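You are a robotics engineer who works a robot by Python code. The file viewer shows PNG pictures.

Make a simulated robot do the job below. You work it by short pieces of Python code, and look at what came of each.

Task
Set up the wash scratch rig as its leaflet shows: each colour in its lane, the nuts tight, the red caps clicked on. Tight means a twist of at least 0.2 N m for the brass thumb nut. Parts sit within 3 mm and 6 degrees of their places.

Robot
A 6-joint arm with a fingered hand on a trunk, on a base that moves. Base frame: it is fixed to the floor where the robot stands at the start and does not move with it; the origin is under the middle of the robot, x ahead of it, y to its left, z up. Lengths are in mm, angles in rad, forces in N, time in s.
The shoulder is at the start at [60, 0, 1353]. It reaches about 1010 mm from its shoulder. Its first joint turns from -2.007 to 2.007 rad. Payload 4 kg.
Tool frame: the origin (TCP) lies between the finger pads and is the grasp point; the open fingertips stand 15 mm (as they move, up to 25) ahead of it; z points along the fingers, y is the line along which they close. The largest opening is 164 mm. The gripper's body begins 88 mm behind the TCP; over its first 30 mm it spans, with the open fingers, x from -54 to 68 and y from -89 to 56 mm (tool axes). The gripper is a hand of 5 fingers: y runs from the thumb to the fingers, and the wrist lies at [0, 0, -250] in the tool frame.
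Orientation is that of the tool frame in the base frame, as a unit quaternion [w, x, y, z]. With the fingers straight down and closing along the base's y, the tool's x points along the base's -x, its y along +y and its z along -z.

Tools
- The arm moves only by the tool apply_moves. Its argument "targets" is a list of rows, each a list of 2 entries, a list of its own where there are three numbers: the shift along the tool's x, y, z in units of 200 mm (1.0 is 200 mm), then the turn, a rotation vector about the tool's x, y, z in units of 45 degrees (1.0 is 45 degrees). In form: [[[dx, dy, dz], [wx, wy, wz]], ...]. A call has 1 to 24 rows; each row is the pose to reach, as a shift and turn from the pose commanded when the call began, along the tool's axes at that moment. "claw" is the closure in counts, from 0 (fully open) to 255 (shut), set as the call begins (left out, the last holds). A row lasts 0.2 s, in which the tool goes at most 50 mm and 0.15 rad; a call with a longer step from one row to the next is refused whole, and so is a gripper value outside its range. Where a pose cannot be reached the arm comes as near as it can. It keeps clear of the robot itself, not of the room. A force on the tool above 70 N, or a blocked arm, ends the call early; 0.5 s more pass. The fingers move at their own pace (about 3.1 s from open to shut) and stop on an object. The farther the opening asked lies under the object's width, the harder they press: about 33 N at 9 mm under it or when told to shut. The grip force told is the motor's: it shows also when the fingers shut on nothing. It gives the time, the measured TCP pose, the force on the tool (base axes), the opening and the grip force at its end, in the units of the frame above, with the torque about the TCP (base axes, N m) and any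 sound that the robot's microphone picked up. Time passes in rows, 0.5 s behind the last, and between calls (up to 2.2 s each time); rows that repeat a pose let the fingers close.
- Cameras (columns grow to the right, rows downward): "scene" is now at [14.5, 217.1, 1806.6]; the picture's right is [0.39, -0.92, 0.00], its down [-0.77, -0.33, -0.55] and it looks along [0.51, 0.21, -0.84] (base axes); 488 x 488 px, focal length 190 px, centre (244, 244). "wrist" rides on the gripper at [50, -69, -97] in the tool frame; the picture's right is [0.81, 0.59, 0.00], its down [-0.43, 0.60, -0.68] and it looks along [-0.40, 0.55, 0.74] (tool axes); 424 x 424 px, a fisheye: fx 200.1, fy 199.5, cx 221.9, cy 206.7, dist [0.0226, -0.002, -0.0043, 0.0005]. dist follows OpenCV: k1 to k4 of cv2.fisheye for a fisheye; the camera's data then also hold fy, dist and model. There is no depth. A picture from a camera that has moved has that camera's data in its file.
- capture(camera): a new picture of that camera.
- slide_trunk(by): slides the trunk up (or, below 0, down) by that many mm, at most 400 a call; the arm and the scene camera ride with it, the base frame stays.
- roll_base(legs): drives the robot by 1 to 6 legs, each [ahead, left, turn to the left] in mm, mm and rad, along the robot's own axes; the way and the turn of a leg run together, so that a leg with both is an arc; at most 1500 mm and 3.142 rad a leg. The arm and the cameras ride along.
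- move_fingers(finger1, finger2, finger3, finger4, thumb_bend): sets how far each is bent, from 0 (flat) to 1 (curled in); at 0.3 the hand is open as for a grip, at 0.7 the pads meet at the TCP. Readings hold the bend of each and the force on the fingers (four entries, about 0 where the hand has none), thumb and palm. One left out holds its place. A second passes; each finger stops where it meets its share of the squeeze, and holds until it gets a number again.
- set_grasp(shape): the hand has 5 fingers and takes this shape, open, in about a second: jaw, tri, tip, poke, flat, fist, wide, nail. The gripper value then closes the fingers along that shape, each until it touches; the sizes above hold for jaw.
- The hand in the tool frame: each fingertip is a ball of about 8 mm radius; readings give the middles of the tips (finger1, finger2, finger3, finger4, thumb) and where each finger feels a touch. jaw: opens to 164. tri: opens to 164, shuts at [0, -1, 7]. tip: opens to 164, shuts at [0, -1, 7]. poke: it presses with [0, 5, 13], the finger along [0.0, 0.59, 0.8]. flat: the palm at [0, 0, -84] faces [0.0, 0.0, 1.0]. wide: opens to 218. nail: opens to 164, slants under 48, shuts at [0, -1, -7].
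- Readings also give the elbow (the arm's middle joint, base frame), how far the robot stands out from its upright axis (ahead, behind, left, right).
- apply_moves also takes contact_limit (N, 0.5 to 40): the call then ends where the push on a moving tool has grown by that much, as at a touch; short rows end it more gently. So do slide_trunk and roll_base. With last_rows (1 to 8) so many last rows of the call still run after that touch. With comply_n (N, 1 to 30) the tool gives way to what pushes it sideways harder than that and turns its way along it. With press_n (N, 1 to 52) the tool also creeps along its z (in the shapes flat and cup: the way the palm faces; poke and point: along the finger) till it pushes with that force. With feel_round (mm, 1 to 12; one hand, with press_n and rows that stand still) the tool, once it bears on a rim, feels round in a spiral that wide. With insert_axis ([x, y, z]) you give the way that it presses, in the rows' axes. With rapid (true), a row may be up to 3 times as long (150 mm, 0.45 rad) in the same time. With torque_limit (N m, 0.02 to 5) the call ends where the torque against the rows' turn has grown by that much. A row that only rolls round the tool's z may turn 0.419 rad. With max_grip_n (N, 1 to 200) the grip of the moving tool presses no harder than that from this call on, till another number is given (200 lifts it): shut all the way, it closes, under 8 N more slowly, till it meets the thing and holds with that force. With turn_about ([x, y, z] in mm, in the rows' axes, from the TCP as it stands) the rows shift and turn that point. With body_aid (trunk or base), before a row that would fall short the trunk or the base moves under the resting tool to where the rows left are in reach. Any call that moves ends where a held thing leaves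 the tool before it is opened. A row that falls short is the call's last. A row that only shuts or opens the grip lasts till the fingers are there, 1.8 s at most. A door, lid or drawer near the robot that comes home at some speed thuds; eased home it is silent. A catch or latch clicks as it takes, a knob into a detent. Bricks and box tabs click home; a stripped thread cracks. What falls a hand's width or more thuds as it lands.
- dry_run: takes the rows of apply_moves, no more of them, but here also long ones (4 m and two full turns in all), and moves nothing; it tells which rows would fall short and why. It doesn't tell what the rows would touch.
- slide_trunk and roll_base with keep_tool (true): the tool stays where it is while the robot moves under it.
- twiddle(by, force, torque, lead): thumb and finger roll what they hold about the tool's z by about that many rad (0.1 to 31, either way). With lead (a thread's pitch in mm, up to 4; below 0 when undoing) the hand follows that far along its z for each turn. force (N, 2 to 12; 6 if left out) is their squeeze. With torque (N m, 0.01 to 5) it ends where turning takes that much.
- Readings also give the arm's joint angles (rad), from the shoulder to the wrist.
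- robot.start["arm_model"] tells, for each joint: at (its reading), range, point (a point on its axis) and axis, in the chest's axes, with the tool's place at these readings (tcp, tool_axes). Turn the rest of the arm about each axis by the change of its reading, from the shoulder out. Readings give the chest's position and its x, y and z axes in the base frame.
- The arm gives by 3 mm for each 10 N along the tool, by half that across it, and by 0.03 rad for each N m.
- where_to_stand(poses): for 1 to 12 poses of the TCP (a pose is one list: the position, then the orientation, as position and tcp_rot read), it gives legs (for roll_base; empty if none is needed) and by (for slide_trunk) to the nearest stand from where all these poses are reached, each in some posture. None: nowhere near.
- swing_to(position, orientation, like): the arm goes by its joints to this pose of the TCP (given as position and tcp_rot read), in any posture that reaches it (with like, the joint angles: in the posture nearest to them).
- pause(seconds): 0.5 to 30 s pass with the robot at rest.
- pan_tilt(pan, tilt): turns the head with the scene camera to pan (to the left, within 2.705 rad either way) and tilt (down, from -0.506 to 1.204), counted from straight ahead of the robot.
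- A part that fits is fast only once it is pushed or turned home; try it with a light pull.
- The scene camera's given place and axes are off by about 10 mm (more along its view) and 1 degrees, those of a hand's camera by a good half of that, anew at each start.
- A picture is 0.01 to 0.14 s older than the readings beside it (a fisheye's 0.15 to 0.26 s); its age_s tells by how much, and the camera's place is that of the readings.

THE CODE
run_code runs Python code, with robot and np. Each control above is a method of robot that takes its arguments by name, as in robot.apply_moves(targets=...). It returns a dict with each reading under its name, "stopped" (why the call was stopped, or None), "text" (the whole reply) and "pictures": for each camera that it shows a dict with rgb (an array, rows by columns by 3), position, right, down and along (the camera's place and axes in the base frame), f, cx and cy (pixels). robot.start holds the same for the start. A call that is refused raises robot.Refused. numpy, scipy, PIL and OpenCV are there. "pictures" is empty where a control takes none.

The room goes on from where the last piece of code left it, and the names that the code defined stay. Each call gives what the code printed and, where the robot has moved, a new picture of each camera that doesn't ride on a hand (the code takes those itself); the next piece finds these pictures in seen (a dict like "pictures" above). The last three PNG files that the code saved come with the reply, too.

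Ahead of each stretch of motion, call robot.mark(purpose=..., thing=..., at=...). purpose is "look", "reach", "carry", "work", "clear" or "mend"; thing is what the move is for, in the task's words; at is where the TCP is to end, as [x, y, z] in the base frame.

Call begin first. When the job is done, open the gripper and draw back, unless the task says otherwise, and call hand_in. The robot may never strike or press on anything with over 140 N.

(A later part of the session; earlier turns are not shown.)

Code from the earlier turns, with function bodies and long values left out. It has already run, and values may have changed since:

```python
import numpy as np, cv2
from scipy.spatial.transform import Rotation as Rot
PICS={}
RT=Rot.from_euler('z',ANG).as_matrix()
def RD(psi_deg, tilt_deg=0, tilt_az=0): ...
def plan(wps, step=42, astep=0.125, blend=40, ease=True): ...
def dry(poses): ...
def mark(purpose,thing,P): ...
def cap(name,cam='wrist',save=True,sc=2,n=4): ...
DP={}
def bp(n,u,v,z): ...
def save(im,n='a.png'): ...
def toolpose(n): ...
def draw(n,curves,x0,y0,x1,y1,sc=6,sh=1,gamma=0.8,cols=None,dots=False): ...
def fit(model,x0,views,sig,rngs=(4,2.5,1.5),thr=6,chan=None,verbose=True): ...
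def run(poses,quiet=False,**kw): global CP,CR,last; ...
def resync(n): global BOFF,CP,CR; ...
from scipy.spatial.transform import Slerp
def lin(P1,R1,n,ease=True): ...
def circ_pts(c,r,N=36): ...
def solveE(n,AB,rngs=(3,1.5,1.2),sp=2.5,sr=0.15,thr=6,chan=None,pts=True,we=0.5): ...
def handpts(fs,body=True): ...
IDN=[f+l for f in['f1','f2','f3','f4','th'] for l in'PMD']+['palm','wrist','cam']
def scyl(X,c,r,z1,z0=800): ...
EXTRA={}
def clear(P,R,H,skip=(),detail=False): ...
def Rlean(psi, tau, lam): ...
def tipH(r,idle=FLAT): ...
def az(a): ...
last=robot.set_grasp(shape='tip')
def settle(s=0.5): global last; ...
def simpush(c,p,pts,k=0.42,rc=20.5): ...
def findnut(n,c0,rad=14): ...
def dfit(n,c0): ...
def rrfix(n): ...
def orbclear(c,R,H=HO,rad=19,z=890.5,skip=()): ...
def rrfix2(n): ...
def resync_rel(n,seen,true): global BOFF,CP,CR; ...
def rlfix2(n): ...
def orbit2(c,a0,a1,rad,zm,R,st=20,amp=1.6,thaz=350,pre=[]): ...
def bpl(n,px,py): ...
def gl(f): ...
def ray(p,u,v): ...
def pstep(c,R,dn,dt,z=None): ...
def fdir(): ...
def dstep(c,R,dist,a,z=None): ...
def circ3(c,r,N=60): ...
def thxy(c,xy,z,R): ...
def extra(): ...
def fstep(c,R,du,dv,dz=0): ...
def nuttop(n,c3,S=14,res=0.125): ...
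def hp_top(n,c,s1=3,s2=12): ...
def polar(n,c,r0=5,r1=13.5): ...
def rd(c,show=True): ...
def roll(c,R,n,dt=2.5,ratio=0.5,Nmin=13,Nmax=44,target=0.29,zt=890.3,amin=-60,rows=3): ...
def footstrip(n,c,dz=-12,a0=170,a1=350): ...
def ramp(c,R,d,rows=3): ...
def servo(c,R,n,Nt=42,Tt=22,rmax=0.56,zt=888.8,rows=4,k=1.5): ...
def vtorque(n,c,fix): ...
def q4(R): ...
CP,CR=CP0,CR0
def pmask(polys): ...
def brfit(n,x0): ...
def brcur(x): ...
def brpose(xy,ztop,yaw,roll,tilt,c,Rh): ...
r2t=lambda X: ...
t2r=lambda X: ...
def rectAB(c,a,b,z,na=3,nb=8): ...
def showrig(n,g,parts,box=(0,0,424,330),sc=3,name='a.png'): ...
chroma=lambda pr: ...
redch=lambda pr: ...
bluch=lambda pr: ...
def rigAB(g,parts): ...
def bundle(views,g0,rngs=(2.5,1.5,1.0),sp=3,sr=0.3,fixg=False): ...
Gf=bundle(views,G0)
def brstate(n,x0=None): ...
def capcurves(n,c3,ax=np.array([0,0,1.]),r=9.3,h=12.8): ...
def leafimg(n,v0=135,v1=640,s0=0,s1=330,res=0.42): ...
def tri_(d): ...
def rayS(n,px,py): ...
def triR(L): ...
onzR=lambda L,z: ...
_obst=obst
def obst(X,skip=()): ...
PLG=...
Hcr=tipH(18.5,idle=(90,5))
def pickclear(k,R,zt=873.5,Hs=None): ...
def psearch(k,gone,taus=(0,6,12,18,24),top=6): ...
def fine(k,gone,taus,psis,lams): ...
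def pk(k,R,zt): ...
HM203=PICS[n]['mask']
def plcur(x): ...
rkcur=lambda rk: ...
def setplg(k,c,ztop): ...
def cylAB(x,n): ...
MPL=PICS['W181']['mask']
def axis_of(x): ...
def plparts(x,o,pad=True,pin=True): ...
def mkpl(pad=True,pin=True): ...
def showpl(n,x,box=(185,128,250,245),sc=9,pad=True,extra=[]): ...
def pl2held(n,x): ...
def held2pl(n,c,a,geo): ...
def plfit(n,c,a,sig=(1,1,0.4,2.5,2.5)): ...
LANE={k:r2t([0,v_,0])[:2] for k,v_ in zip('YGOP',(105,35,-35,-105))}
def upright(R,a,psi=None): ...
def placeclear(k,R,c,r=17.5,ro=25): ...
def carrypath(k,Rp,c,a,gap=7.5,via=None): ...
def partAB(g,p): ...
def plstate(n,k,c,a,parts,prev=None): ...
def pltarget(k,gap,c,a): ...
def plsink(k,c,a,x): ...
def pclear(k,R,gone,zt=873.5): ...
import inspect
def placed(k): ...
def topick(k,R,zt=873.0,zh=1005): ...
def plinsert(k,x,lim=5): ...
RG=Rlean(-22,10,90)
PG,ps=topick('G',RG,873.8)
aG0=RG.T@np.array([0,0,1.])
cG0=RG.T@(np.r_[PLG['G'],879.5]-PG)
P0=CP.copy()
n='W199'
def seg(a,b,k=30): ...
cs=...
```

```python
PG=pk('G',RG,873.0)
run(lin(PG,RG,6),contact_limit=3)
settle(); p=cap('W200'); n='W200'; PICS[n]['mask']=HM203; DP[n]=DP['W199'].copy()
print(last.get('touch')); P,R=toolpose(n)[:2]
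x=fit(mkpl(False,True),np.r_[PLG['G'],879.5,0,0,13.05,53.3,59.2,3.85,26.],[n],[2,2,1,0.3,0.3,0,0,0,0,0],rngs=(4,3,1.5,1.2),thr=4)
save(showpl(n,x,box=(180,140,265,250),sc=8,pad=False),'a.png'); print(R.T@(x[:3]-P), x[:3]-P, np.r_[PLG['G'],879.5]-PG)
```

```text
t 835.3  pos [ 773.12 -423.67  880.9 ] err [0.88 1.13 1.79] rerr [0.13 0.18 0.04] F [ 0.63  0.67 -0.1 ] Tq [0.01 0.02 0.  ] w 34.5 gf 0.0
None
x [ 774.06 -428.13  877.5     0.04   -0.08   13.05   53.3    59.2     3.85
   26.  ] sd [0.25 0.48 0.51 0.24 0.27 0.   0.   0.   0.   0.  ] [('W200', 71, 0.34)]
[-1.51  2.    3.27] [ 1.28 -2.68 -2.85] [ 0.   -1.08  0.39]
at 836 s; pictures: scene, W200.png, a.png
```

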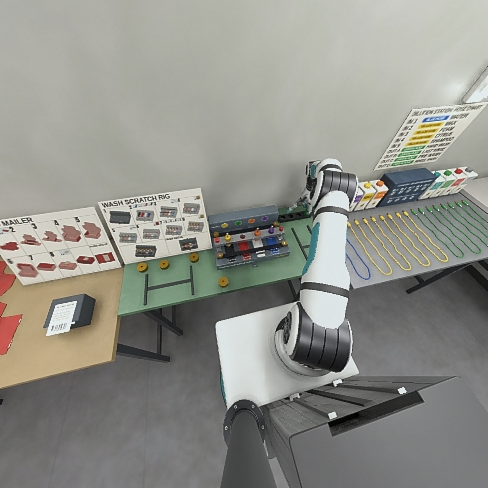

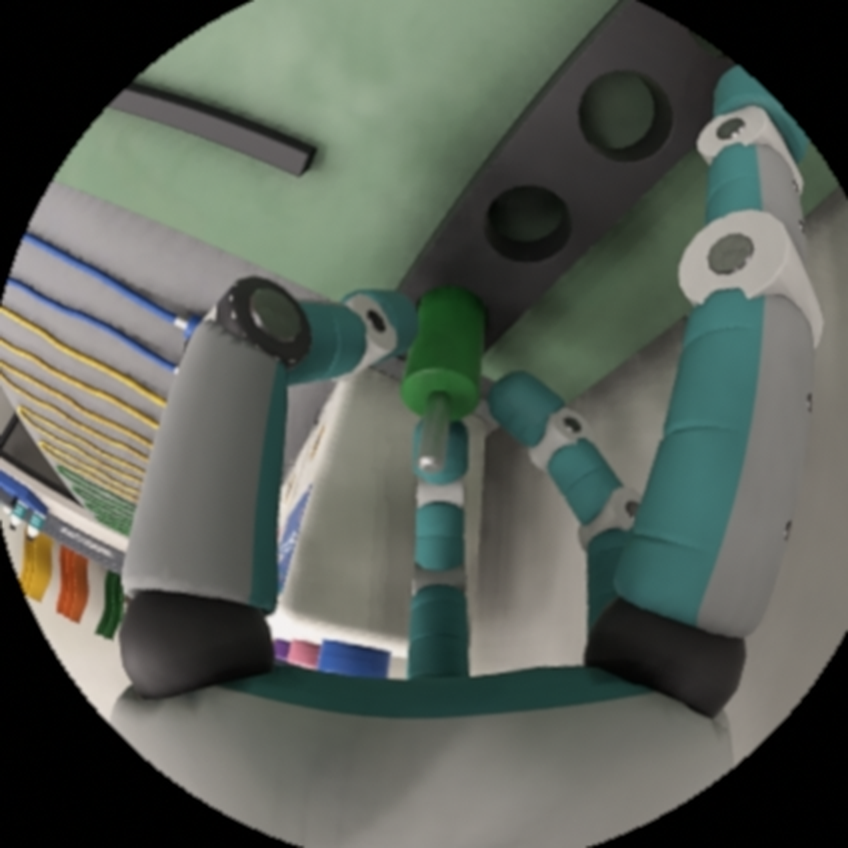

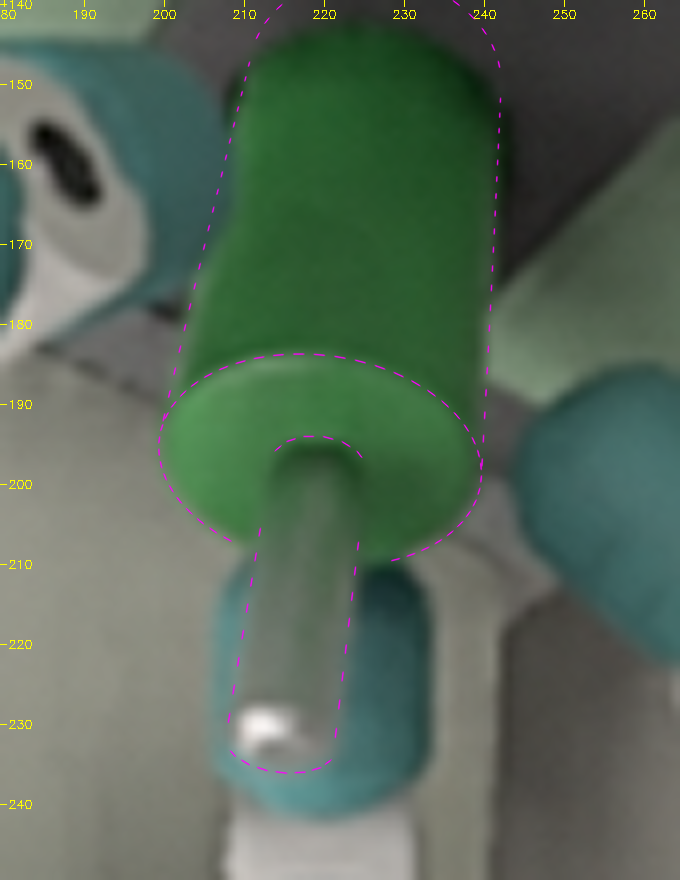

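```python
Pg=CP+np.array([0.6,-1.0,-2.8])
run([(Pg,CR)],quiet=True)
run([(Pg,CR)]*4,claw=255,max_grip_n=14)
print(last.get('touch'),last['fingertips'],last['finger forces'])
assert 18<last['gripper_width']<28
EXTRA.pop('plG')
mark('carry','green plunger',np.r_[LANE['G'],933])
run(lin(CP+[0,0,30],CR,5),contact_limit=7)
settle(); p=cap('W201'); n='W201'; PICS[n]['mask']=MPL; DP[n]=DP['W199'].copy()
cG,aG=np.array([-0.9,0.6,0.6]),aG0.copy()
x,cG,aG=plfit(n,cG,aG); print(cG,aG,np.degrees(np.arccos(-aG[2])))
save(showpl(n,x),'a.png'); print(last['fingertips'])
for psi in range(-70,-29,5): print(psi,placeclear('G',upright(CR,aG,psi),cG))
```

```text
t 838.2  pos [ 773.18 -424.75  878.  ] err [0.33 1.05 1.69] rerr [0.13 0.18 0.04] F [ 0.05 -0.5   0.5 ] Tq [-0.01 -0.    0.  ] w 23.1 gf 14.1
   ['mean force: [-0.06, 0.0, 0.31]', 'touch: [-, [7.7, 10.0, 6.6], [-6.9, 9.2, 5.1], -, [-0.3, -13.7, 6.1]]']
[None, [7.7, 10.0, 6.6], [-6.9, 9.2, 5.1], None, [-0.3, -13.7, 6.1]] [[95.8, -31.2, 1.8], [11.0, 14.6, 6.4], [-9.6, 12.5, 6.4], [-99.0, -32.4, -0.5], [0.2, -19.4, 5.8]] [0.1, 7.7, 7.5, 0.0, 12.1, 0.0]
t 839.9  pos [ 773.41 -424.77  906.4 ] err [0.56 1.04 0.09] rerr [0.13 0.18 0.04] F [ 0.64 -0.49 -1.1 ] Tq [ 0.02 -0.   -0.02] w 23.1 gf 13.7
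   ['touch: [-, [8.0, 9.8, 6.0], [-6.3, 9.3, 5.0], -, [-0.3, -13.7, 6.1]]']
x [ 772.84 -427.24  906.43    0.98   -0.21   13.05   53.3    59.2     3.85
   26.  ] sd [0.2  0.37 0.32 0.26 0.35 0.   0.   0.   0.   0.  ] [('W201', 66, 0.28)]
[-0.35  0.18  0.28] [-0.16  0.08 -0.98] 10.291404167028254
[[89.7, -28.6, 5.3], [11.2, 13.7, 5.4], [-9.6, 12.5, 6.4], [-89.7, -29.4, 4.2], [0.2, -19.4, 5.8]]
-70 [9.0, 9.0, -2.7, 6.2]
-65 [12.6, 12.6, 3.9, 9.8]
-60 [16.6, 16.6, 11.2, 15.4]
-55 [18.2, 18.2, 13.1, 19.2]
-50 [18.8, 18.8, 13.8, 19.5]
-45 [12.7, 19.3, 14.8, 20.4]
-40 [5.7, 11.4, 16.0, 21.9]
-35 [-1.5, 3.0, 9.1, 22.5]
-30 [-8.9, -5.6, 0.8, 13.8]
at 840 s; pictures: scene, W201.png, a.png
```

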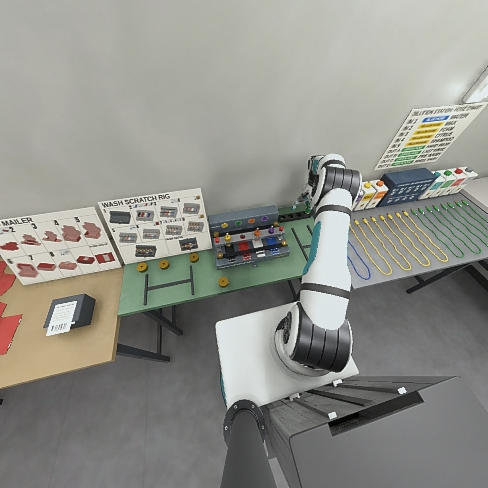

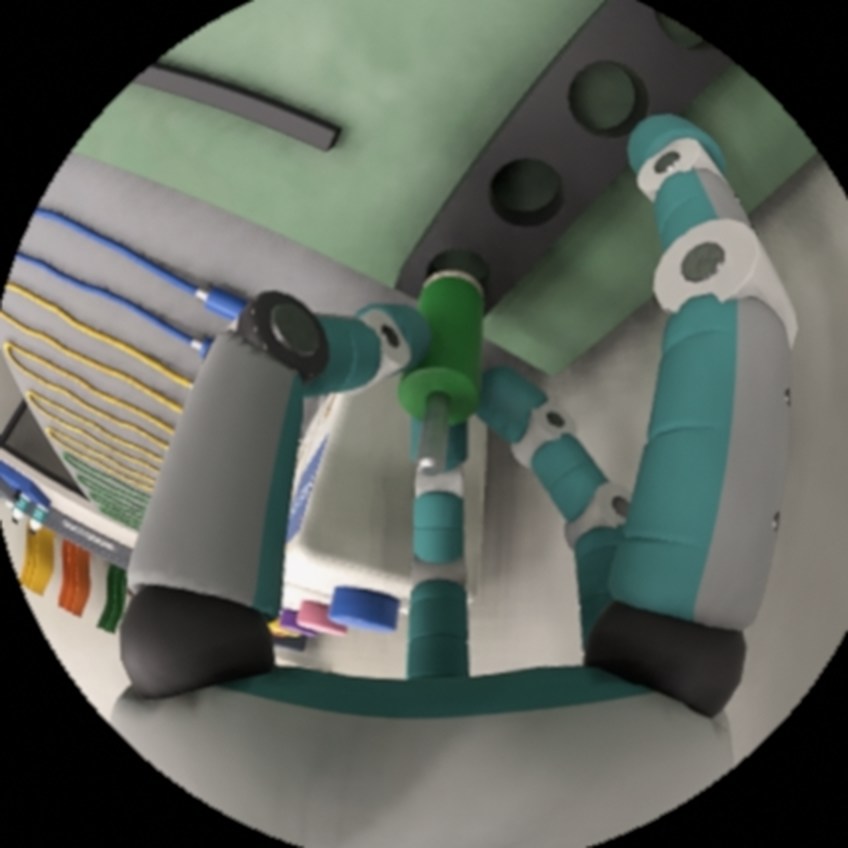

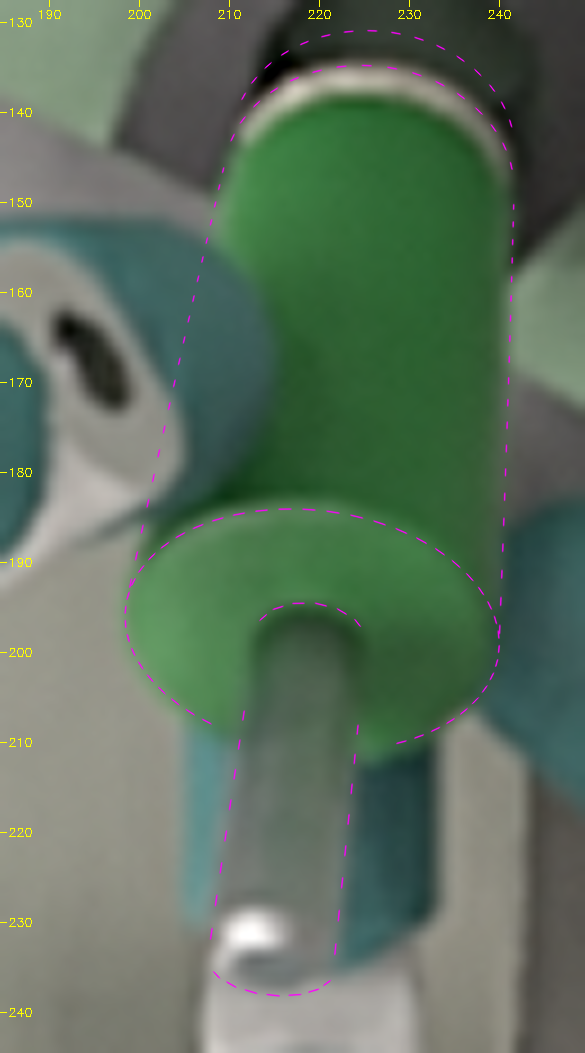

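```python
for f in (0.3,0.5,0.7):
    a=aG0*(1-f)+f*np.array([0,0,-1.]); a/=np.linalg.norm(a)
    x_,c_,a_=plfit(n,np.array([0,0.3,0.6]),a); print(f,c_,a_,np.degrees(np.arccos(-a_[2])))
    if f==0.5: xs=(x_,c_,a_)
save(showpl(n,xs[0]),'a.png')
```

```text
x [ 773.02 -427.46  906.29   -0.52    2.79   13.05   53.3    59.2     3.85
   26.  ] sd [0.18 0.32 0.3  0.22 0.25 0.   0.   0.   0.   0.  ] [('W201', 79, 0.21)]
0.3 [-0.46  0.42  0.46] [-0.12  0.04 -0.99] 7.272599161975862
x [ 773.01 -427.44  906.33   -0.52    2.82   13.05   53.3    59.2     3.85
   26.  ] sd [0.18 0.32 0.3  0.22 0.25 0.   0.   0.   0.   0.  ] [('W201', 79, 0.2)]
0.5 [-0.45  0.4   0.42] [-0.12  0.04 -0.99] 7.248678928484727
x [ 773.   -427.45  906.31   -0.55    2.84   13.05   53.3    59.2     3.85
   26.  ] sd [0.17 0.32 0.3  0.22 0.25 0.   0.   0.   0.   0.  ] [('W201', 80, 0.24)]
0.7 [-0.45  0.4   0.44] [-0.12  0.04 -0.99] 7.233436933988766
at 840 s; pictures: a.png
```

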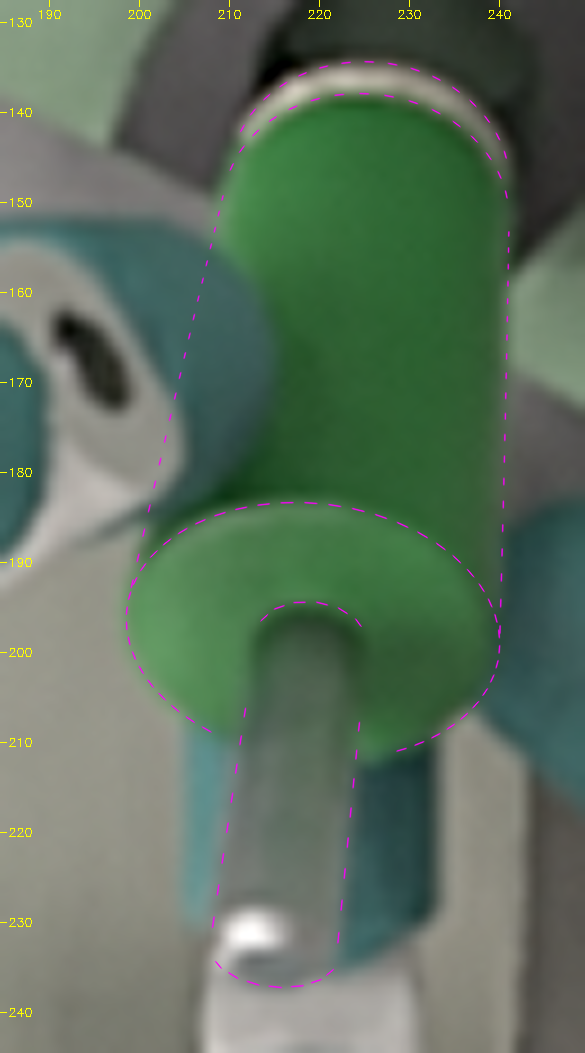

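```python
x,cG,aG=xs
for psi in range(-60,-34,5): print(psi,placeclear('G',upright(CR,aG,psi),cG))
RpG=upright(CR,aG,-47); Ph=np.r_[LANE['G'],915.5+7.5+59.2]-RpG@cG
Rm=Slerp([0,1],Rot.from_matrix([CR,RpG]))(0.1).as_matrix(); Rm2=Slerp([0,1],Rot.from_matrix([CR,RpG]))(0.9).as_matrix()
wps=[(np.r_[CP[:2]+[0,5],975],CR),(np.r_[CP[:2]+[-12,50],1020],Rm),(np.r_[675,-95,1030],Rm2),(np.r_[Ph[:2]+[8,-8],1020],RpG),(Ph+[0,0,10],RpG),(Ph,RpG)]
ps=plan(wps,step=42,blend=25)
def pathchk(ps,c,a,L=59.2,r=13,H=None,skip=('prack',)):
    prev=(CP,CR)
    for P1,R1 in ps:
        o=[]
        for s in (0.33,0.66,1):
            P_=prev[0]+(P1-prev[0])*s; R_=R1
            pts=P_+R_@c-np.outer(np.linspace(0,L,8),R_@a); ring=np.vstack([pts+r*np.r_[az(q)[:2],0] for q in range(0,360,30)])
            D=obst(ring,skip); k=min(D,key=lambda k:D[k].min()); o.append((round(float(D[k].min())),k,round(float(clear(P_,R_,H or Hcr)))))
        print(P1.round(),min(o),min(q[2] for q in o)); prev=(P1,R1)
pathchk(ps,cG,aG)
```

```text
-60 [15.7, 15.7, 10.9, 18.1]
-55 [15.6, 15.6, 10.7, 17.8]
-50 [16.3, 16.3, 11.5, 18.2]
-45 [12.4, 17.7, 13.1, 19.2]
-40 [5.3, 11.9, 14.5, 20.9]
-35 [-1.9, 4.1, 11.9, 23.0]
[ 773. -425.  923.] (33, 'table', 9) 9
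[ 773. -422.  956.] (42, 'jug', 13) 13
[ 768. -404.  992.] (50, 'jug', 23) 23
[ 760. -373. 1017.] (72, 'jug', 31) 31
[ 748. -334. 1022.] (87, 'wall', 39) 39
[ 736. -294. 1023.] (65, 'house', 59) 51
[ 724. -255. 1024.] (40, 'house', 68) 61
[ 712. -215. 1026.] (37, 'house', 69) 69
[ 700. -176. 1027.] (39, 'house', 71) 71
[ 688. -136. 1029.] (44, 'plP', 72) 69
[ 675.  -97. 1029.] (31, 'plO', 60) 60
[ 657.  -60. 1025.] (20, 'plO', 59) 59
[ 638.  -26. 1015.] (26, 'plO', 56) 54
[631. -18. 993.] (18, 'bridge', 36) 36
[630. -17. 983.] (7, 'bridge', 33) 33
at 840 s; pictures: none, as the robot has not moved
```

```python
mark('carry','green plunger',np.r_[LANE['G'],932.7]-RpG@cG)
run(ps,max_grip_n=22); settle(); p=cap('W202'); n='W202'
partsG=[('lab',105),('lab',35),('nut',-62,-155.05),('nut',62,-155.05),('disc',35),('disc',-35),('hole',35)]
x,cG,aG=plstate(n,'G',cG,aG,partsG); print(cG,aG,DP[n])
showrig(n,Gf,partsG,name='b.png')
```

```text
t 844.5  pos [629.24 -16.64 982.5 ] err [-1.13  0.27 -0.05] rerr [-0.07 -0.25  0.12] F [ 0.2   0.34 -0.2 ] Tq [-0.01 -0.02  0.  ] w 23.0 gf 22.5
   ['touch: [-, [7.3, 9.6, 7.0], [-6.3, 9.5, 6.1], -, [1.5, -14.2, 5.3]]']
W202 128 0.13 TCP [628.79 -17.22 983.48] rot [-0.19 -0.08  0.22] dp [-0.4  -1.02  0.37 -0.35  0.19  0.2 ] sd [0.18 0.15 0.22 0.12 0.14 0.09]
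x [629.33 -18.16 983.26   0.54  -0.71  13.05  53.3   59.2    3.85  26.  ] sd [0.1  0.31 0.32 0.2  0.24 0.   0.   0.   0.   0.  ] [('W202', 80, 0.18)]
bottom - hole [-1.52  0.13  8.57]
[-0.21  1.05  0.29] [-0.12  0.06 -0.99] [-0.4  -1.02  0.37 -0.    0.    0.  ]
at 845 s; pictures: scene, W202.png, a.png, b.png
```

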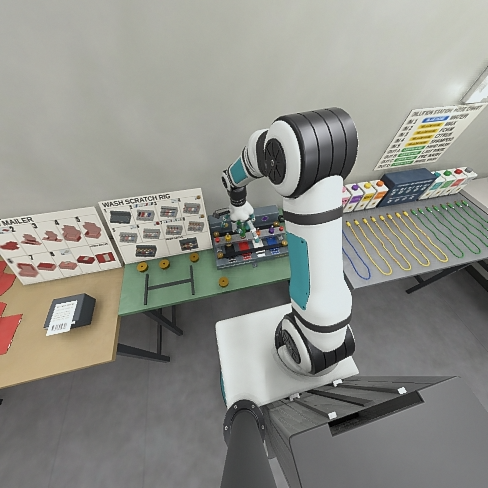

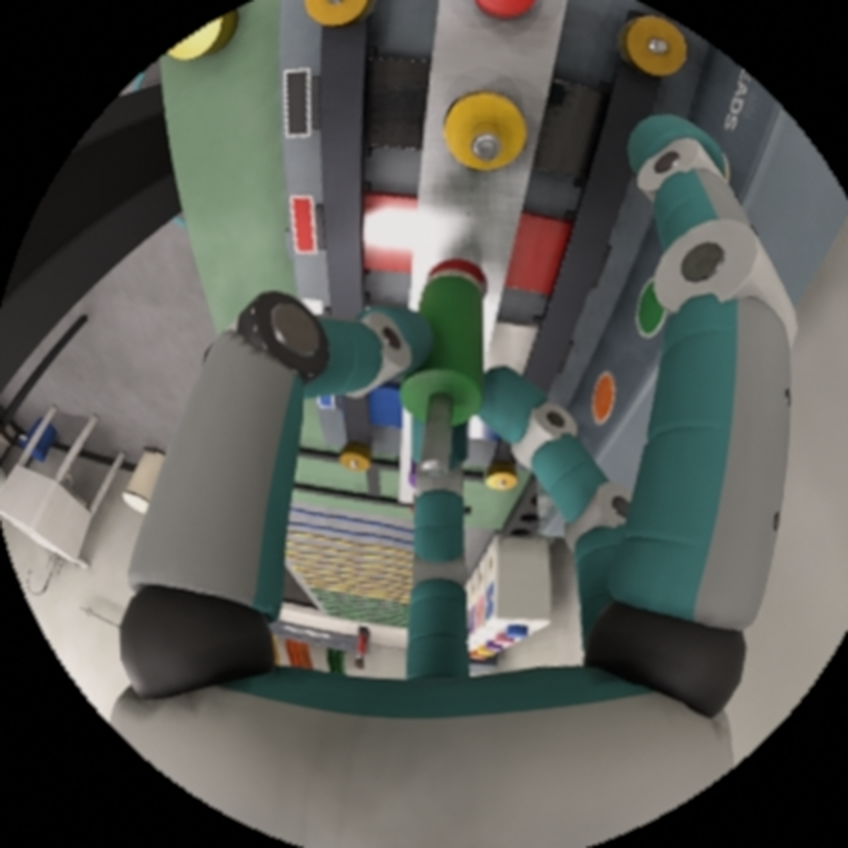

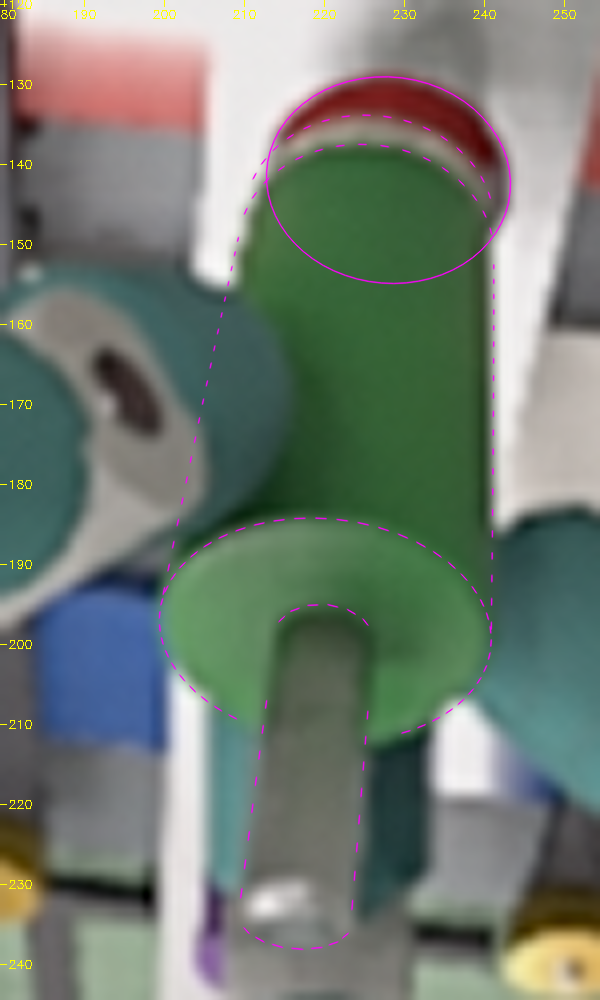

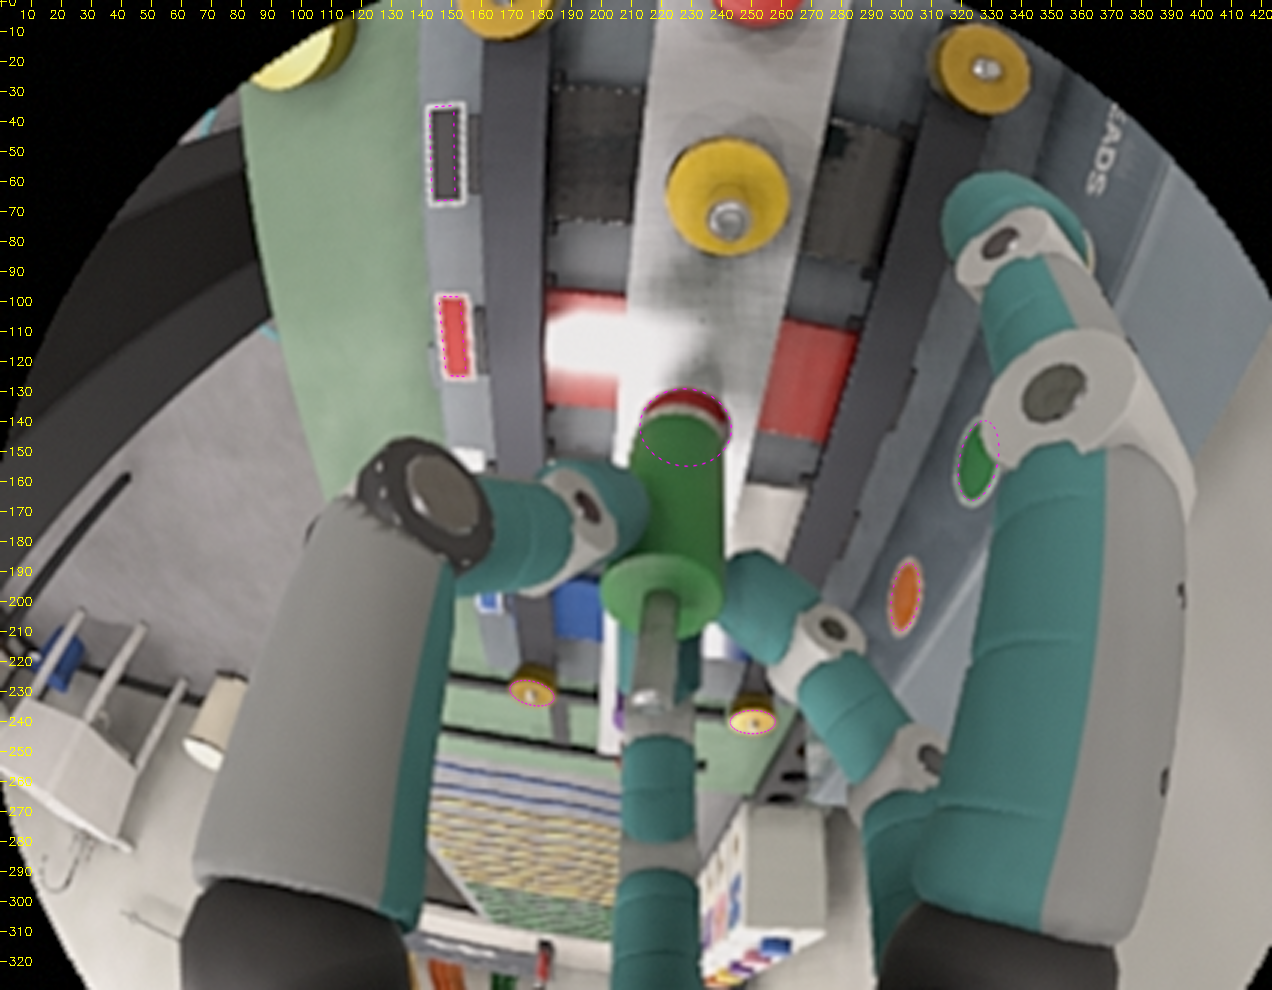

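```python
resync(n); b=x[:3]-59.2*axis_of(x); d=np.r_[LANE['G'],918.5]-b; print(d)
run(lin(CP+d,CR,3),contact_limit=3); settle(); p=cap('W203',save=False); n='W203'
x,cG,aG=plstate(n,'G',cG,aG,partsG,'W202'); print(cG,aG)
```

```text
resync [628.79 -17.22 983.48] BOFF [ 0.38  0.86 -1.08]
[ 1.52 -0.13 -5.57]
t 845.8  pos [630.91 -17.16 977.7 ] err [ 0.6   0.19 -0.21] rerr [ 0.1  -0.06 -0.11] F [-0.2  -0.34 -1.5 ] Tq [-0.   -0.04  0.  ] w 23.0 gf 21.4
   ['touch: [-, [7.6, 9.6, 5.4], [-6.3, 9.1, 6.4], -, [1.2, -13.5, 5.0]]']
W203 124 0.14 TCP [631.75 -17.61 978.2 ] rot [ 0.03 -0.08  0.01] dp [ 0.34 -0.64  0.17 -0.17 -0.07  0.21] sd [0.24 0.14 0.21 0.11 0.16 0.1 ]
x [632.4  -18.61 977.94   0.66  -0.68  13.05  53.3   59.2    3.85  26.  ] sd [0.1  0.31 0.31 0.19 0.24 0.   0.   0.   0.   0.  ] [('W203', 83, 0.18)]
bottom - hole [ 1.43 -0.35  3.25]
[-0.17  1.16  0.33] [-0.12  0.06 -0.99]
at 846 s; pictures: scene, a.png
```

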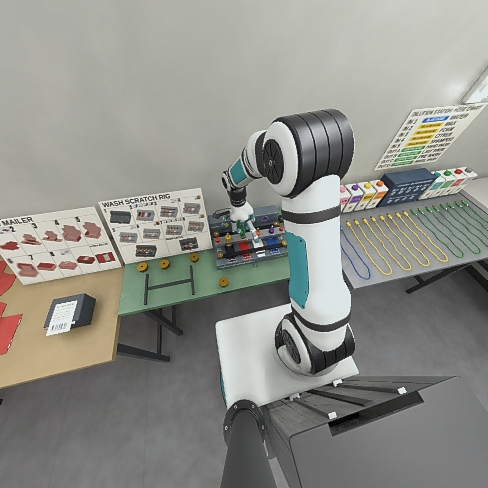

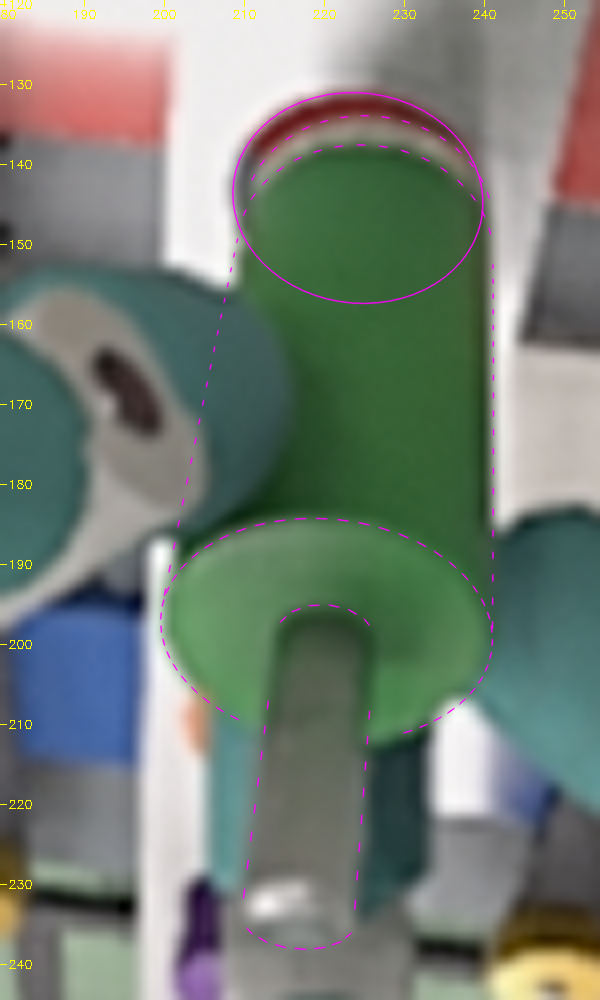

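```python
def plinsert(k,x,lim=5,gain=0.8):
    b=x[:3]-59.2*axis_of(x); db=np.r_[LANE[k]-b[:2],0]; dt=np.r_[LANE[k]-x[:2],0]; P0=CP.copy(); g=b[2]-915.5; tot=x[2]-932.3
    ds=[g*0.5,g,g+2,g+4,g+6.5,g+9]+list(np.arange(g+13,tot-4,5))+[tot-3,tot-1.5,tot,tot+1.2]
    rows=[(P0+gain*(db+(dt-db)*np.clip((q-g)/59.,0,1))-[0,0,q],CR) for q in ds]
    return run(rows,contact_limit=lim)
resync(n); r=plinsert('G',x,lim=4.5,gain=0.6); print('top at',(CP+CR@cG)[2])
settle(); p=cap('W204'); n='W204'
x,cG,aG=plstate(n,'G',cG,aG,partsG,'W203'); print(cG,aG,RT.T@np.array(last['ft_force']))
```

```text
resync [631.75 -17.61 978.2 ] BOFF [-1.06  0.47 -0.4 ]
t 850.5 STOP pos [631.   -15.82 933.4 ] err [ 0.4   1.29 -0.4 ] rerr [ 0.07  0.02 -0.21] F [ 1.   -1.64 -0.7 ] Tq [-0.   -0.07  0.01] w 23.0 gf 21.8
   ['touch: [-, [9.1, 9.0, 7.2], [-5.5, 8.8, 5.3], -, [1.5, -13.4, 4.7]]', "stopped in row 16: the force on the tool changed by as much as was asked; the commanded pose now lies on the row's line, as far along as the tool got"]
top at 933.5417781277688
W204 80 0.22 TCP [631.38 -17.64 932.74] rot [ 0.15  0.11 -0.22] dp [-0.12 -2.34  0.17  0.09  0.2   0.01] sd [0.38 0.23 0.26 0.17 0.23 0.18]
x [631.88 -18.5  932.55   1.04  -1.17  13.05  53.3   59.2    3.85  26.  ] sd [0.1  0.31 0.3  0.23 0.27 0.   0.   0.   0.   0.  ] [('W204', 72, 0.25)]
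bottom - hole [  0.51   0.26 -42.13]
[-0.18  0.96  0.25] [-0.12  0.07 -0.99] [ 0.16 -0.91  1.9 ]
at 851 s; pictures: scene, W204.png, a.png
```

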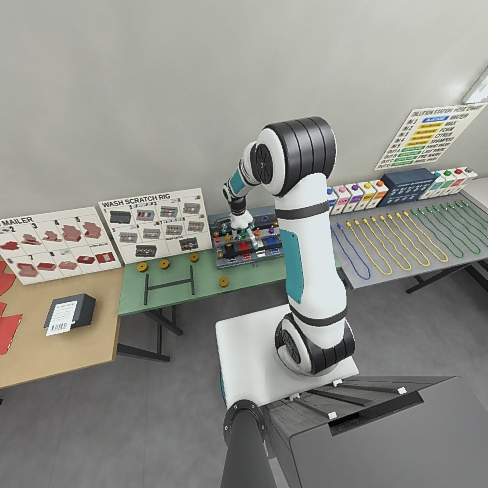

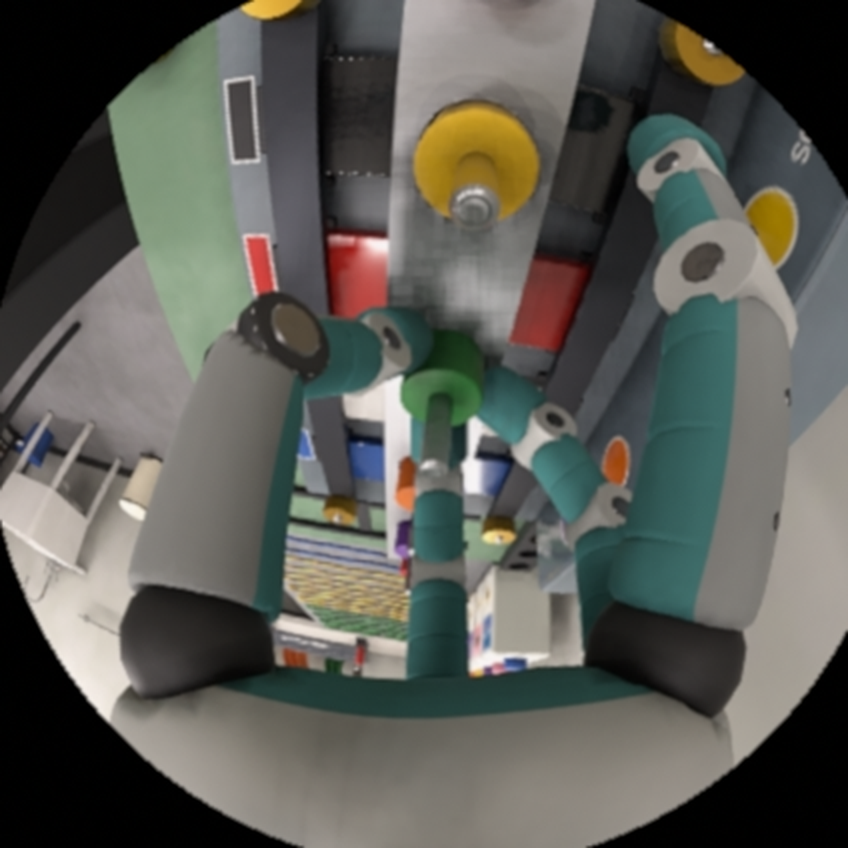

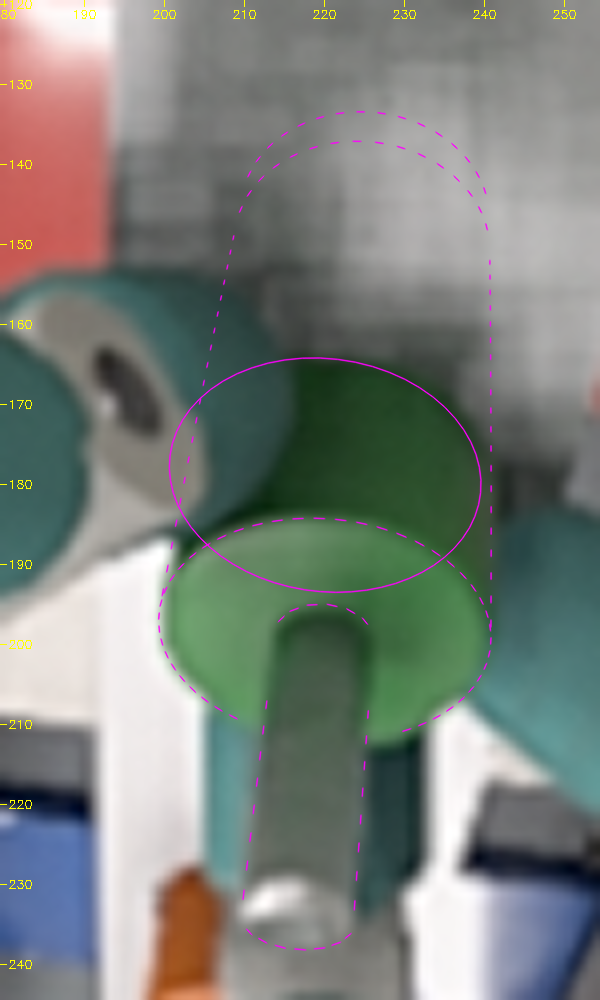

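```python
placed('G')
WT={'w1':np.array([616.9,228.]),'w2':np.array([608.7,369.2]),'w3':np.array([614.8,468.7]),'w4':np.array([461.2,109.1])}
Hs=[tipH(35),tipH(35,idle=(104,-2)),tipH(29,idle=(94,5))]
for w in WT:
    print(w,[(psi,round(float(min(clear(np.r_[WT[w],837.5+dz],RD(psi),H,skip=(w,'table')) for H in Hs for dz in (0,25))))) for psi in range(-60,61,10)])
def wobs(k): 
    c=LANE[k].copy(); return lambda X,c=c:scyl(X,c,22.5,952.3)
for order in ('YGOP','POGY'):
    for i,k in enumerate(order):
        for q in order[:i]: EXTRA['W'+q]=wobs(q)
        print(order,k,[(psi,round(float(min(clear(np.r_[LANE[k],950+dz],RD(psi),H,skip=('pl'+k,'bridge')) for H in Hs for dz in (0,15))))) for psi in range(-60,61,10)])
    for q in order: EXTRA.pop('W'+q,None)
```

```text
w1 [(-60, -31), (-50, -16), (-40, -6), (-30, -6), (-20, -6), (-10, -11), (0, -19), (10, -24), (20, -25), (30, -23), (40, -17), (50, -13), (60, -26)]
w2 [(-60, -23), (-50, -9), (-40, -2), (-30, -15), (-20, -15), (-10, -11), (0, 6), (10, 6), (20, 1), (30, 1), (40, -2), (50, -9), (60, -23)]
w3 [(-60, -29), (-50, -14), (-40, -4), (-30, -4), (-20, -3), (-10, 0), (0, -6), (10, -15), (20, -15), (30, -4), (40, -4), (50, -14), (60, -29)]
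w4 [(-60, 7), (-50, 4), (-40, 3), (-30, 3), (-20, 4), (-10, 10), (0, 13), (10, 8), (20, 5), (30, 3), (40, 3), (50, 0), (60, -17)]
YGOP Y [(-60, 7), (-50, 6), (-40, 10), (-30, 18), (-20, 25), (-10, 27), (0, 17), (10, 10), (20, 7), (30, 12), (40, 9), (50, 8), (60, 8)]
YGOP G [(-60, 6), (-50, 6), (-40, 7), (-30, -3), (-20, -9), (-10, -6), (0, 2), (10, 10), (20, 7), (30, 2), (40, -3), (50, -6), (60, -6)]
YGOP O [(-60, 6), (-50, 6), (-40, 7), (-30, -3), (-20, -9), (-10, -6), (0, 2), (10, 10), (20, 7), (30, 2), (40, -3), (50, -6), (60, -6)]
YGOP P [(-60, 6), (-50, 8), (-40, 7), (-30, -3), (-20, -9), (-10, -6), (0, 2), (10, 13), (20, 10), (30, 2), (40, -3), (50, -6), (60, -6)]
POGY P [(-60, 8), (-50, 8), (-40, 9), (-30, 12), (-20, 8), (-10, 10), (0, 16), (10, 26), (20, 26), (30, 19), (40, 11), (50, 6), (60, 7)]
POGY O [(-60, -5), (-50, -6), (-40, -4), (-30, 2), (-20, 8), (-10, 10), (0, 3), (10, -6), (20, -9), (30, -3), (40, 6), (50, 6), (60, 7)]
POGY G [(-60, -5), (-50, -6), (-40, -4), (-30, 2), (-20, 8), (-10, 10), (0, 3), (10, -6), (20, -9), (30, -3), (40, 6), (50, 6), (60, 7)]
POGY Y [(-60, -5), (-50, -6), (-40, -4), (-30, 2), (-20, 9), (-10, 14), (0, 3), (10, -6), (20, -9), (30, -3), (40, 6), (50, 8), (60, 7)]
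at 851 s; pictures: none, as the robot has not moved
```

```python
for w in WT:
    for psi in (-20,-10,0,10,20):
        print(w,psi,[clear(np.r_[WT[w],837.5],RD(psi),H,skip=(w,'table'),detail=10) for H in (Hs[0],Hs[2])])
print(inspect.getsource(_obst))
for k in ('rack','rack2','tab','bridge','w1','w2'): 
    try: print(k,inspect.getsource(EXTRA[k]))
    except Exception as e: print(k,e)
```

```text
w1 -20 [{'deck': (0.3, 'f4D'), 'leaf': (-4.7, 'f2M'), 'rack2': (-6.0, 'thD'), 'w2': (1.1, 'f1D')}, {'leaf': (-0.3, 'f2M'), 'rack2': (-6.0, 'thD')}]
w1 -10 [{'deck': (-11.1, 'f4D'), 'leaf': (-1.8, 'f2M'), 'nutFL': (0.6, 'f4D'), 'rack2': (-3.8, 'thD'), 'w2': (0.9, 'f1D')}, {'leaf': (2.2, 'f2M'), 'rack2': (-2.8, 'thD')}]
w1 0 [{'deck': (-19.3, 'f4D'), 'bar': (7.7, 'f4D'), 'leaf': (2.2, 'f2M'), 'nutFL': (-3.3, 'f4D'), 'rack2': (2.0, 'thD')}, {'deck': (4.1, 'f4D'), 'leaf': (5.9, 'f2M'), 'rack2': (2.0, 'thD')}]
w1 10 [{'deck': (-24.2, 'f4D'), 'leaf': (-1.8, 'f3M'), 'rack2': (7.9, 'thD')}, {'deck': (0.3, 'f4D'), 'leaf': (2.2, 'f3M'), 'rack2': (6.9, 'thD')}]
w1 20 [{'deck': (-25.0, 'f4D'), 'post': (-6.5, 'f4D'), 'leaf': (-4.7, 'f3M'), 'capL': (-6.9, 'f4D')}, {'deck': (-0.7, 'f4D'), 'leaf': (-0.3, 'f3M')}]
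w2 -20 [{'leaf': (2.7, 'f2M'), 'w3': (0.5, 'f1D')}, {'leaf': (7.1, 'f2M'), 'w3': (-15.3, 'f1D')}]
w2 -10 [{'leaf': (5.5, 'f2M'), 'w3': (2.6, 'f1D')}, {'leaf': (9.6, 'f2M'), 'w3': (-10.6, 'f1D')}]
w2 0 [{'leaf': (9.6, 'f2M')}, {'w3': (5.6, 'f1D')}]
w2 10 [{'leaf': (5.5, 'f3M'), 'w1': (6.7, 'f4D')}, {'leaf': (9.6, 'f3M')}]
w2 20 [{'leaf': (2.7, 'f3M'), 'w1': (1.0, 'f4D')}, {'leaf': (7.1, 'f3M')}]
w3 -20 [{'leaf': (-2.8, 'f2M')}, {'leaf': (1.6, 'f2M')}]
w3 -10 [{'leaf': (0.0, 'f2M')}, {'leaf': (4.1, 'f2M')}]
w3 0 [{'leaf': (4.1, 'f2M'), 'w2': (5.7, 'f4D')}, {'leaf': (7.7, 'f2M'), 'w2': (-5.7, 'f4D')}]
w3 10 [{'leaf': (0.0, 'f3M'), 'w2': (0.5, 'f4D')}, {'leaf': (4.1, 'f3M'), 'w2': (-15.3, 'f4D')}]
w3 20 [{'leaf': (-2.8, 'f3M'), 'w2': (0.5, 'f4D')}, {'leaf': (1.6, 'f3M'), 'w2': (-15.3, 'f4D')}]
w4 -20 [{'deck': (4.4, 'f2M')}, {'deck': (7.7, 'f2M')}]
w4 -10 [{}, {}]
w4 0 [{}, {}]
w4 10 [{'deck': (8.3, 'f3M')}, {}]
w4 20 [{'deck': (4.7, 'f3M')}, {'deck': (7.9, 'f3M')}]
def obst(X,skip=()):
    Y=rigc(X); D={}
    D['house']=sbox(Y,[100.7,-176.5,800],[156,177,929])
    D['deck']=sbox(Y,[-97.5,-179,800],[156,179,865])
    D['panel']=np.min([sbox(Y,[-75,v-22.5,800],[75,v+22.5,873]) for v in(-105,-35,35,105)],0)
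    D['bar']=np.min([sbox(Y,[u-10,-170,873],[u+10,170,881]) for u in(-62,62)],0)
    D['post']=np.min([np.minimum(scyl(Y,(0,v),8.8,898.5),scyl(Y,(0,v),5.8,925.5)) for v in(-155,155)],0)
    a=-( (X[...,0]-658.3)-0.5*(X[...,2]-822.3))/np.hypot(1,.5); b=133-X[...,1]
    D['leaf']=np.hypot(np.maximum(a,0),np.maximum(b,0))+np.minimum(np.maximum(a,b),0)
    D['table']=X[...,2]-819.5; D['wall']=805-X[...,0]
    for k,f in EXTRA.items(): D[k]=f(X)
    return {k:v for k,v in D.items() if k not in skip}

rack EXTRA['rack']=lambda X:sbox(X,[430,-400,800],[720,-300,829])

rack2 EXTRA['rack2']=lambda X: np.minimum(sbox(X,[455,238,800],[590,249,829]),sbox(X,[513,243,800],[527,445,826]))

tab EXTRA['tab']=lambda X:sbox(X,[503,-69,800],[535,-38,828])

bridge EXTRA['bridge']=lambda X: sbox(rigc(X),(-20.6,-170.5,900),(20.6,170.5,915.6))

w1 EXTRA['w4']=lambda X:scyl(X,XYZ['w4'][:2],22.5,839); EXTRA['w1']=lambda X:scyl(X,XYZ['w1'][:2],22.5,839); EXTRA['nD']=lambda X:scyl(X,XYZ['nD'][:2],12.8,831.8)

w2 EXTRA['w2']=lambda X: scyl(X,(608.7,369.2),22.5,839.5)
at 851 s; pictures: none, as the robot has not moved
```

```python
def jawH(r): return handpts([(r,6.2)]*5)
EXTRA['leaf2']=lambda X:(lambda a,b:np.hypot(np.maximum(a,0),np.maximum(b,0))+np.minimum(np.maximum(a,b),0))(-((X[...,0]-655.8)-0.58*(X[...,2]-820))/np.hypot(1,.58),133-X[...,1])
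J34,J29=jawH(34),jawH(29)
for w in WT:
    for tau in (0,4):
        print(w,tau,[(psi,round(float(min(clear(np.r_[WT[w],838.5+dz],Rlean(psi,tau,180),J34,skip=(w,'table','leaf')) for dz in (0,15))),1)) for psi in range(-15,21,5)])
for order in ('YGOP',):
    for i,k in enumerate(order):
        for q in order[:i]: EXTRA['W'+q]=wobs(q)
        print(order,k,[(psi,round(float(min(clear(np.r_[LANE[k],950+dz],RD(psi),J34,skip=('pl'+k,'bridge')) for dz in (0,15))))) for psi in range(-60,61,6)])
    for q in order: EXTRA.pop('W'+q,None)
```

```text
w1 0 [(-15, -4.8), (-10, -3.0), (-5, -0.5), (0, 2.2), (5, 1.5), (10, -0.3), (15, -1.8), (20, -3.0)]
w1 4 [(-15, -6.7), (-10, -4.1), (-5, -1.2), (0, 1.7), (5, 3.6), (10, 1.9), (15, 0.4), (20, -0.7)]
w2 0 [(-15, 5.3), (-10, 6.8), (-5, 8.6), (0, 10.7), (5, 8.6), (10, 6.8), (15, 5.3), (20, 4.1)]
w2 4 [(-15, 7.5), (-10, 8.9), (-5, 10.7), (0, 12.6), (5, 10.7), (10, 8.9), (15, 7.5), (20, 6.4)]
w3 0 [(-15, 0.0), (-10, 1.5), (-5, 3.3), (0, 5.4), (5, 3.3), (10, 1.5), (15, 0.0), (20, -1.2)]
w3 4 [(-15, 2.2), (-10, 3.7), (-5, 5.4), (0, 7.4), (5, 5.4), (10, 3.7), (15, 2.2), (20, 1.1)]
w4 0 [(-15, 7.5), (-10, 11.0), (-5, 15.3), (0, 14.3), (5, 11.5), (10, 9.1), (15, 7.1), (20, 5.6)]
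w4 4 [(-15, 10.6), (-10, 13.8), (-5, 17.7), (0, 17.5), (5, 14.8), (10, 12.5), (15, 10.5), (20, 9.0)]
YGOP Y [(-60, 7), (-54, 6), (-48, 7), (-42, 10), (-36, 11), (-30, 9), (-24, 9), (-18, 8), (-12, 8), (-6, 9), (0, 10), (6, 10), (12, 7), (18, 6), (24, 7), (30, 10), (36, 11), (42, 9), (48, 9), (54, 8), (60, 8)]
YGOP G [(-60, 6), (-54, 6), (-48, 7), (-42, 3), (-36, -1), (-30, -4), (-24, -5), (-18, -5), (-12, -5), (-6, -4), (0, -1), (6, 2), (12, 6), (18, 6), (24, 7), (30, 3), (36, -1), (42, -4), (48, -5), (54, -5), (60, -5)]
YGOP O [(-60, 6), (-54, 6), (-48, 7), (-42, 3), (-36, -1), (-30, -4), (-24, -5), (-18, -5), (-12, -5), (-6, -4), (0, -1), (6, 2), (12, 6), (18, 6), (24, 7), (30, 3), (36, -1), (42, -4), (48, -5), (54, -5), (60, -5)]
YGOP P [(-60, 6), (-54, 8), (-48, 7), (-42, 3), (-36, -1), (-30, -4), (-24, -5), (-18, -5), (-12, -5), (-6, -4), (0, -1), (6, 2), (12, 6), (18, 8), (24, 7), (30, 3), (36, -1), (42, -4), (48, -5), (54, -5), (60, -5)]
at 851 s; pictures: none, as the robot has not moved
```

```python
for r in (29,32,34):
    H=jawH(r); m=np.isin(H[2],[12,13,14]); print(r,[(round(float(-p[1]),1),round(float(p[2]),1),float(q)) for p,q in zip(H[0][m],H[1][m])][::3])
print(IDN)
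EXTRA['WY']=wobs('Y')
for psi in (0,10,18,-48): print(psi,clear(np.r_[LANE['G'],950],RD(psi),J34,skip=('plG','bridge'),detail=14),clear(np.r_[LANE['G'],950],RD(psi),jawH(32),skip=('plG','bridge'),detail=14))
EXTRA.pop('WY')
for tau in (0,4,7):
  for psi in (0,3,6):
    print(tau,psi,clear(np.r_[WT['w1'],838.5],Rlean(psi,tau,180),jawH(33),skip=('w1','leaf'),detail=10))
```

```text
29 [(43.7, -89.4, 10.85), (48.7, -72.5, 10.4), (53.8, -55.6, 9.95), (58.8, -38.8, 9.5), (53.7, -27.2, 9.2375), (48.6, -15.6, 8.975000000000001), (42.5, -5.5, 8.716666666666667), (34.4, 1.5, 8.466666666666667)]
32 [(43.9, -89.4, 10.85), (49.5, -72.8, 10.4), (55.1, -56.1, 9.95), (60.8, -39.4, 9.5), (55.9, -27.7, 9.2375), (51.1, -16.0, 8.975000000000001), (45.2, -5.8, 8.716666666666667), (37.3, 1.4, 8.466666666666667)]
34 [(44.0, -89.5, 10.85), (50.0, -72.9, 10.4), (56.0, -56.4, 9.95), (62.0, -39.8, 9.5), (57.4, -28.0, 9.2375), (52.8, -16.2, 8.975000000000001), (47.1, -5.9, 8.716666666666667), (39.2, 1.3, 8.466666666666667)]
['f1P', 'f1M', 'f1D', 'f2P', 'f2M', 'f2D', 'f3P', 'f3M', 'f3D', 'f4P', 'f4M', 'f4D', 'thP', 'thM', 'thD', 'palm', 'wrist', 'cam']
0 {'plY': (13.7, 'f1M'), 'WY': (-1.4, 'f1D')} {'WY': (-0.6, 'f1M')}
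10 {'plO': (8.3, 'f4M'), 'WY': (4.8, 'f1M')} {'plO': (9.5, 'f4M'), 'WY': (5.3, 'f1M')}
18 {'plO': (6.3, 'f4M'), 'WY': (11.0, 'f1M')} {'plO': (7.7, 'f4M'), 'WY': (11.3, 'f1M')}
-48 {'plO': (7.2, 'f3M'), 'WY': (6.9, 'f1M')} {'plO': (8.5, 'f3M'), 'WY': (7.4, 'f1M')}
0 0 {'table': (4.5, 'f1D'), 'rack2': (2.2, 'thD'), 'leaf2': (4.1, 'f2M')}
0 3 {'table': (4.5, 'f1D'), 'rack2': (3.9, 'thD'), 'leaf2': (2.9, 'f3M')}
0 6 {'table': (4.5, 'f1D'), 'rack2': (5.5, 'thD'), 'leaf2': (1.7, 'f3M')}
4 0 {'table': (2.2, 'thD'), 'rack2': (1.8, 'thD'), 'leaf2': (6.1, 'f2M')}
4 3 {'table': (2.2, 'thD'), 'rack2': (3.5, 'thD'), 'leaf2': (4.9, 'f3M')}
4 6 {'table': (2.2, 'thD'), 'rack2': (5.2, 'thD'), 'leaf2': (3.8, 'f3M')}
7 0 {'table': (0.5, 'thD'), 'rack2': (1.7, 'thD'), 'leaf2': (7.6, 'f2M')}
7 3 {'table': (0.5, 'thD'), 'rack2': (3.4, 'thD'), 'leaf2': (6.5, 'f3M')}
7 6 {'table': (0.5, 'thD'), 'rack2': (5.1, 'thD'), 'leaf2': (5.4, 'f3M')}
at 851 s; pictures: none, as the robot has not moved
```

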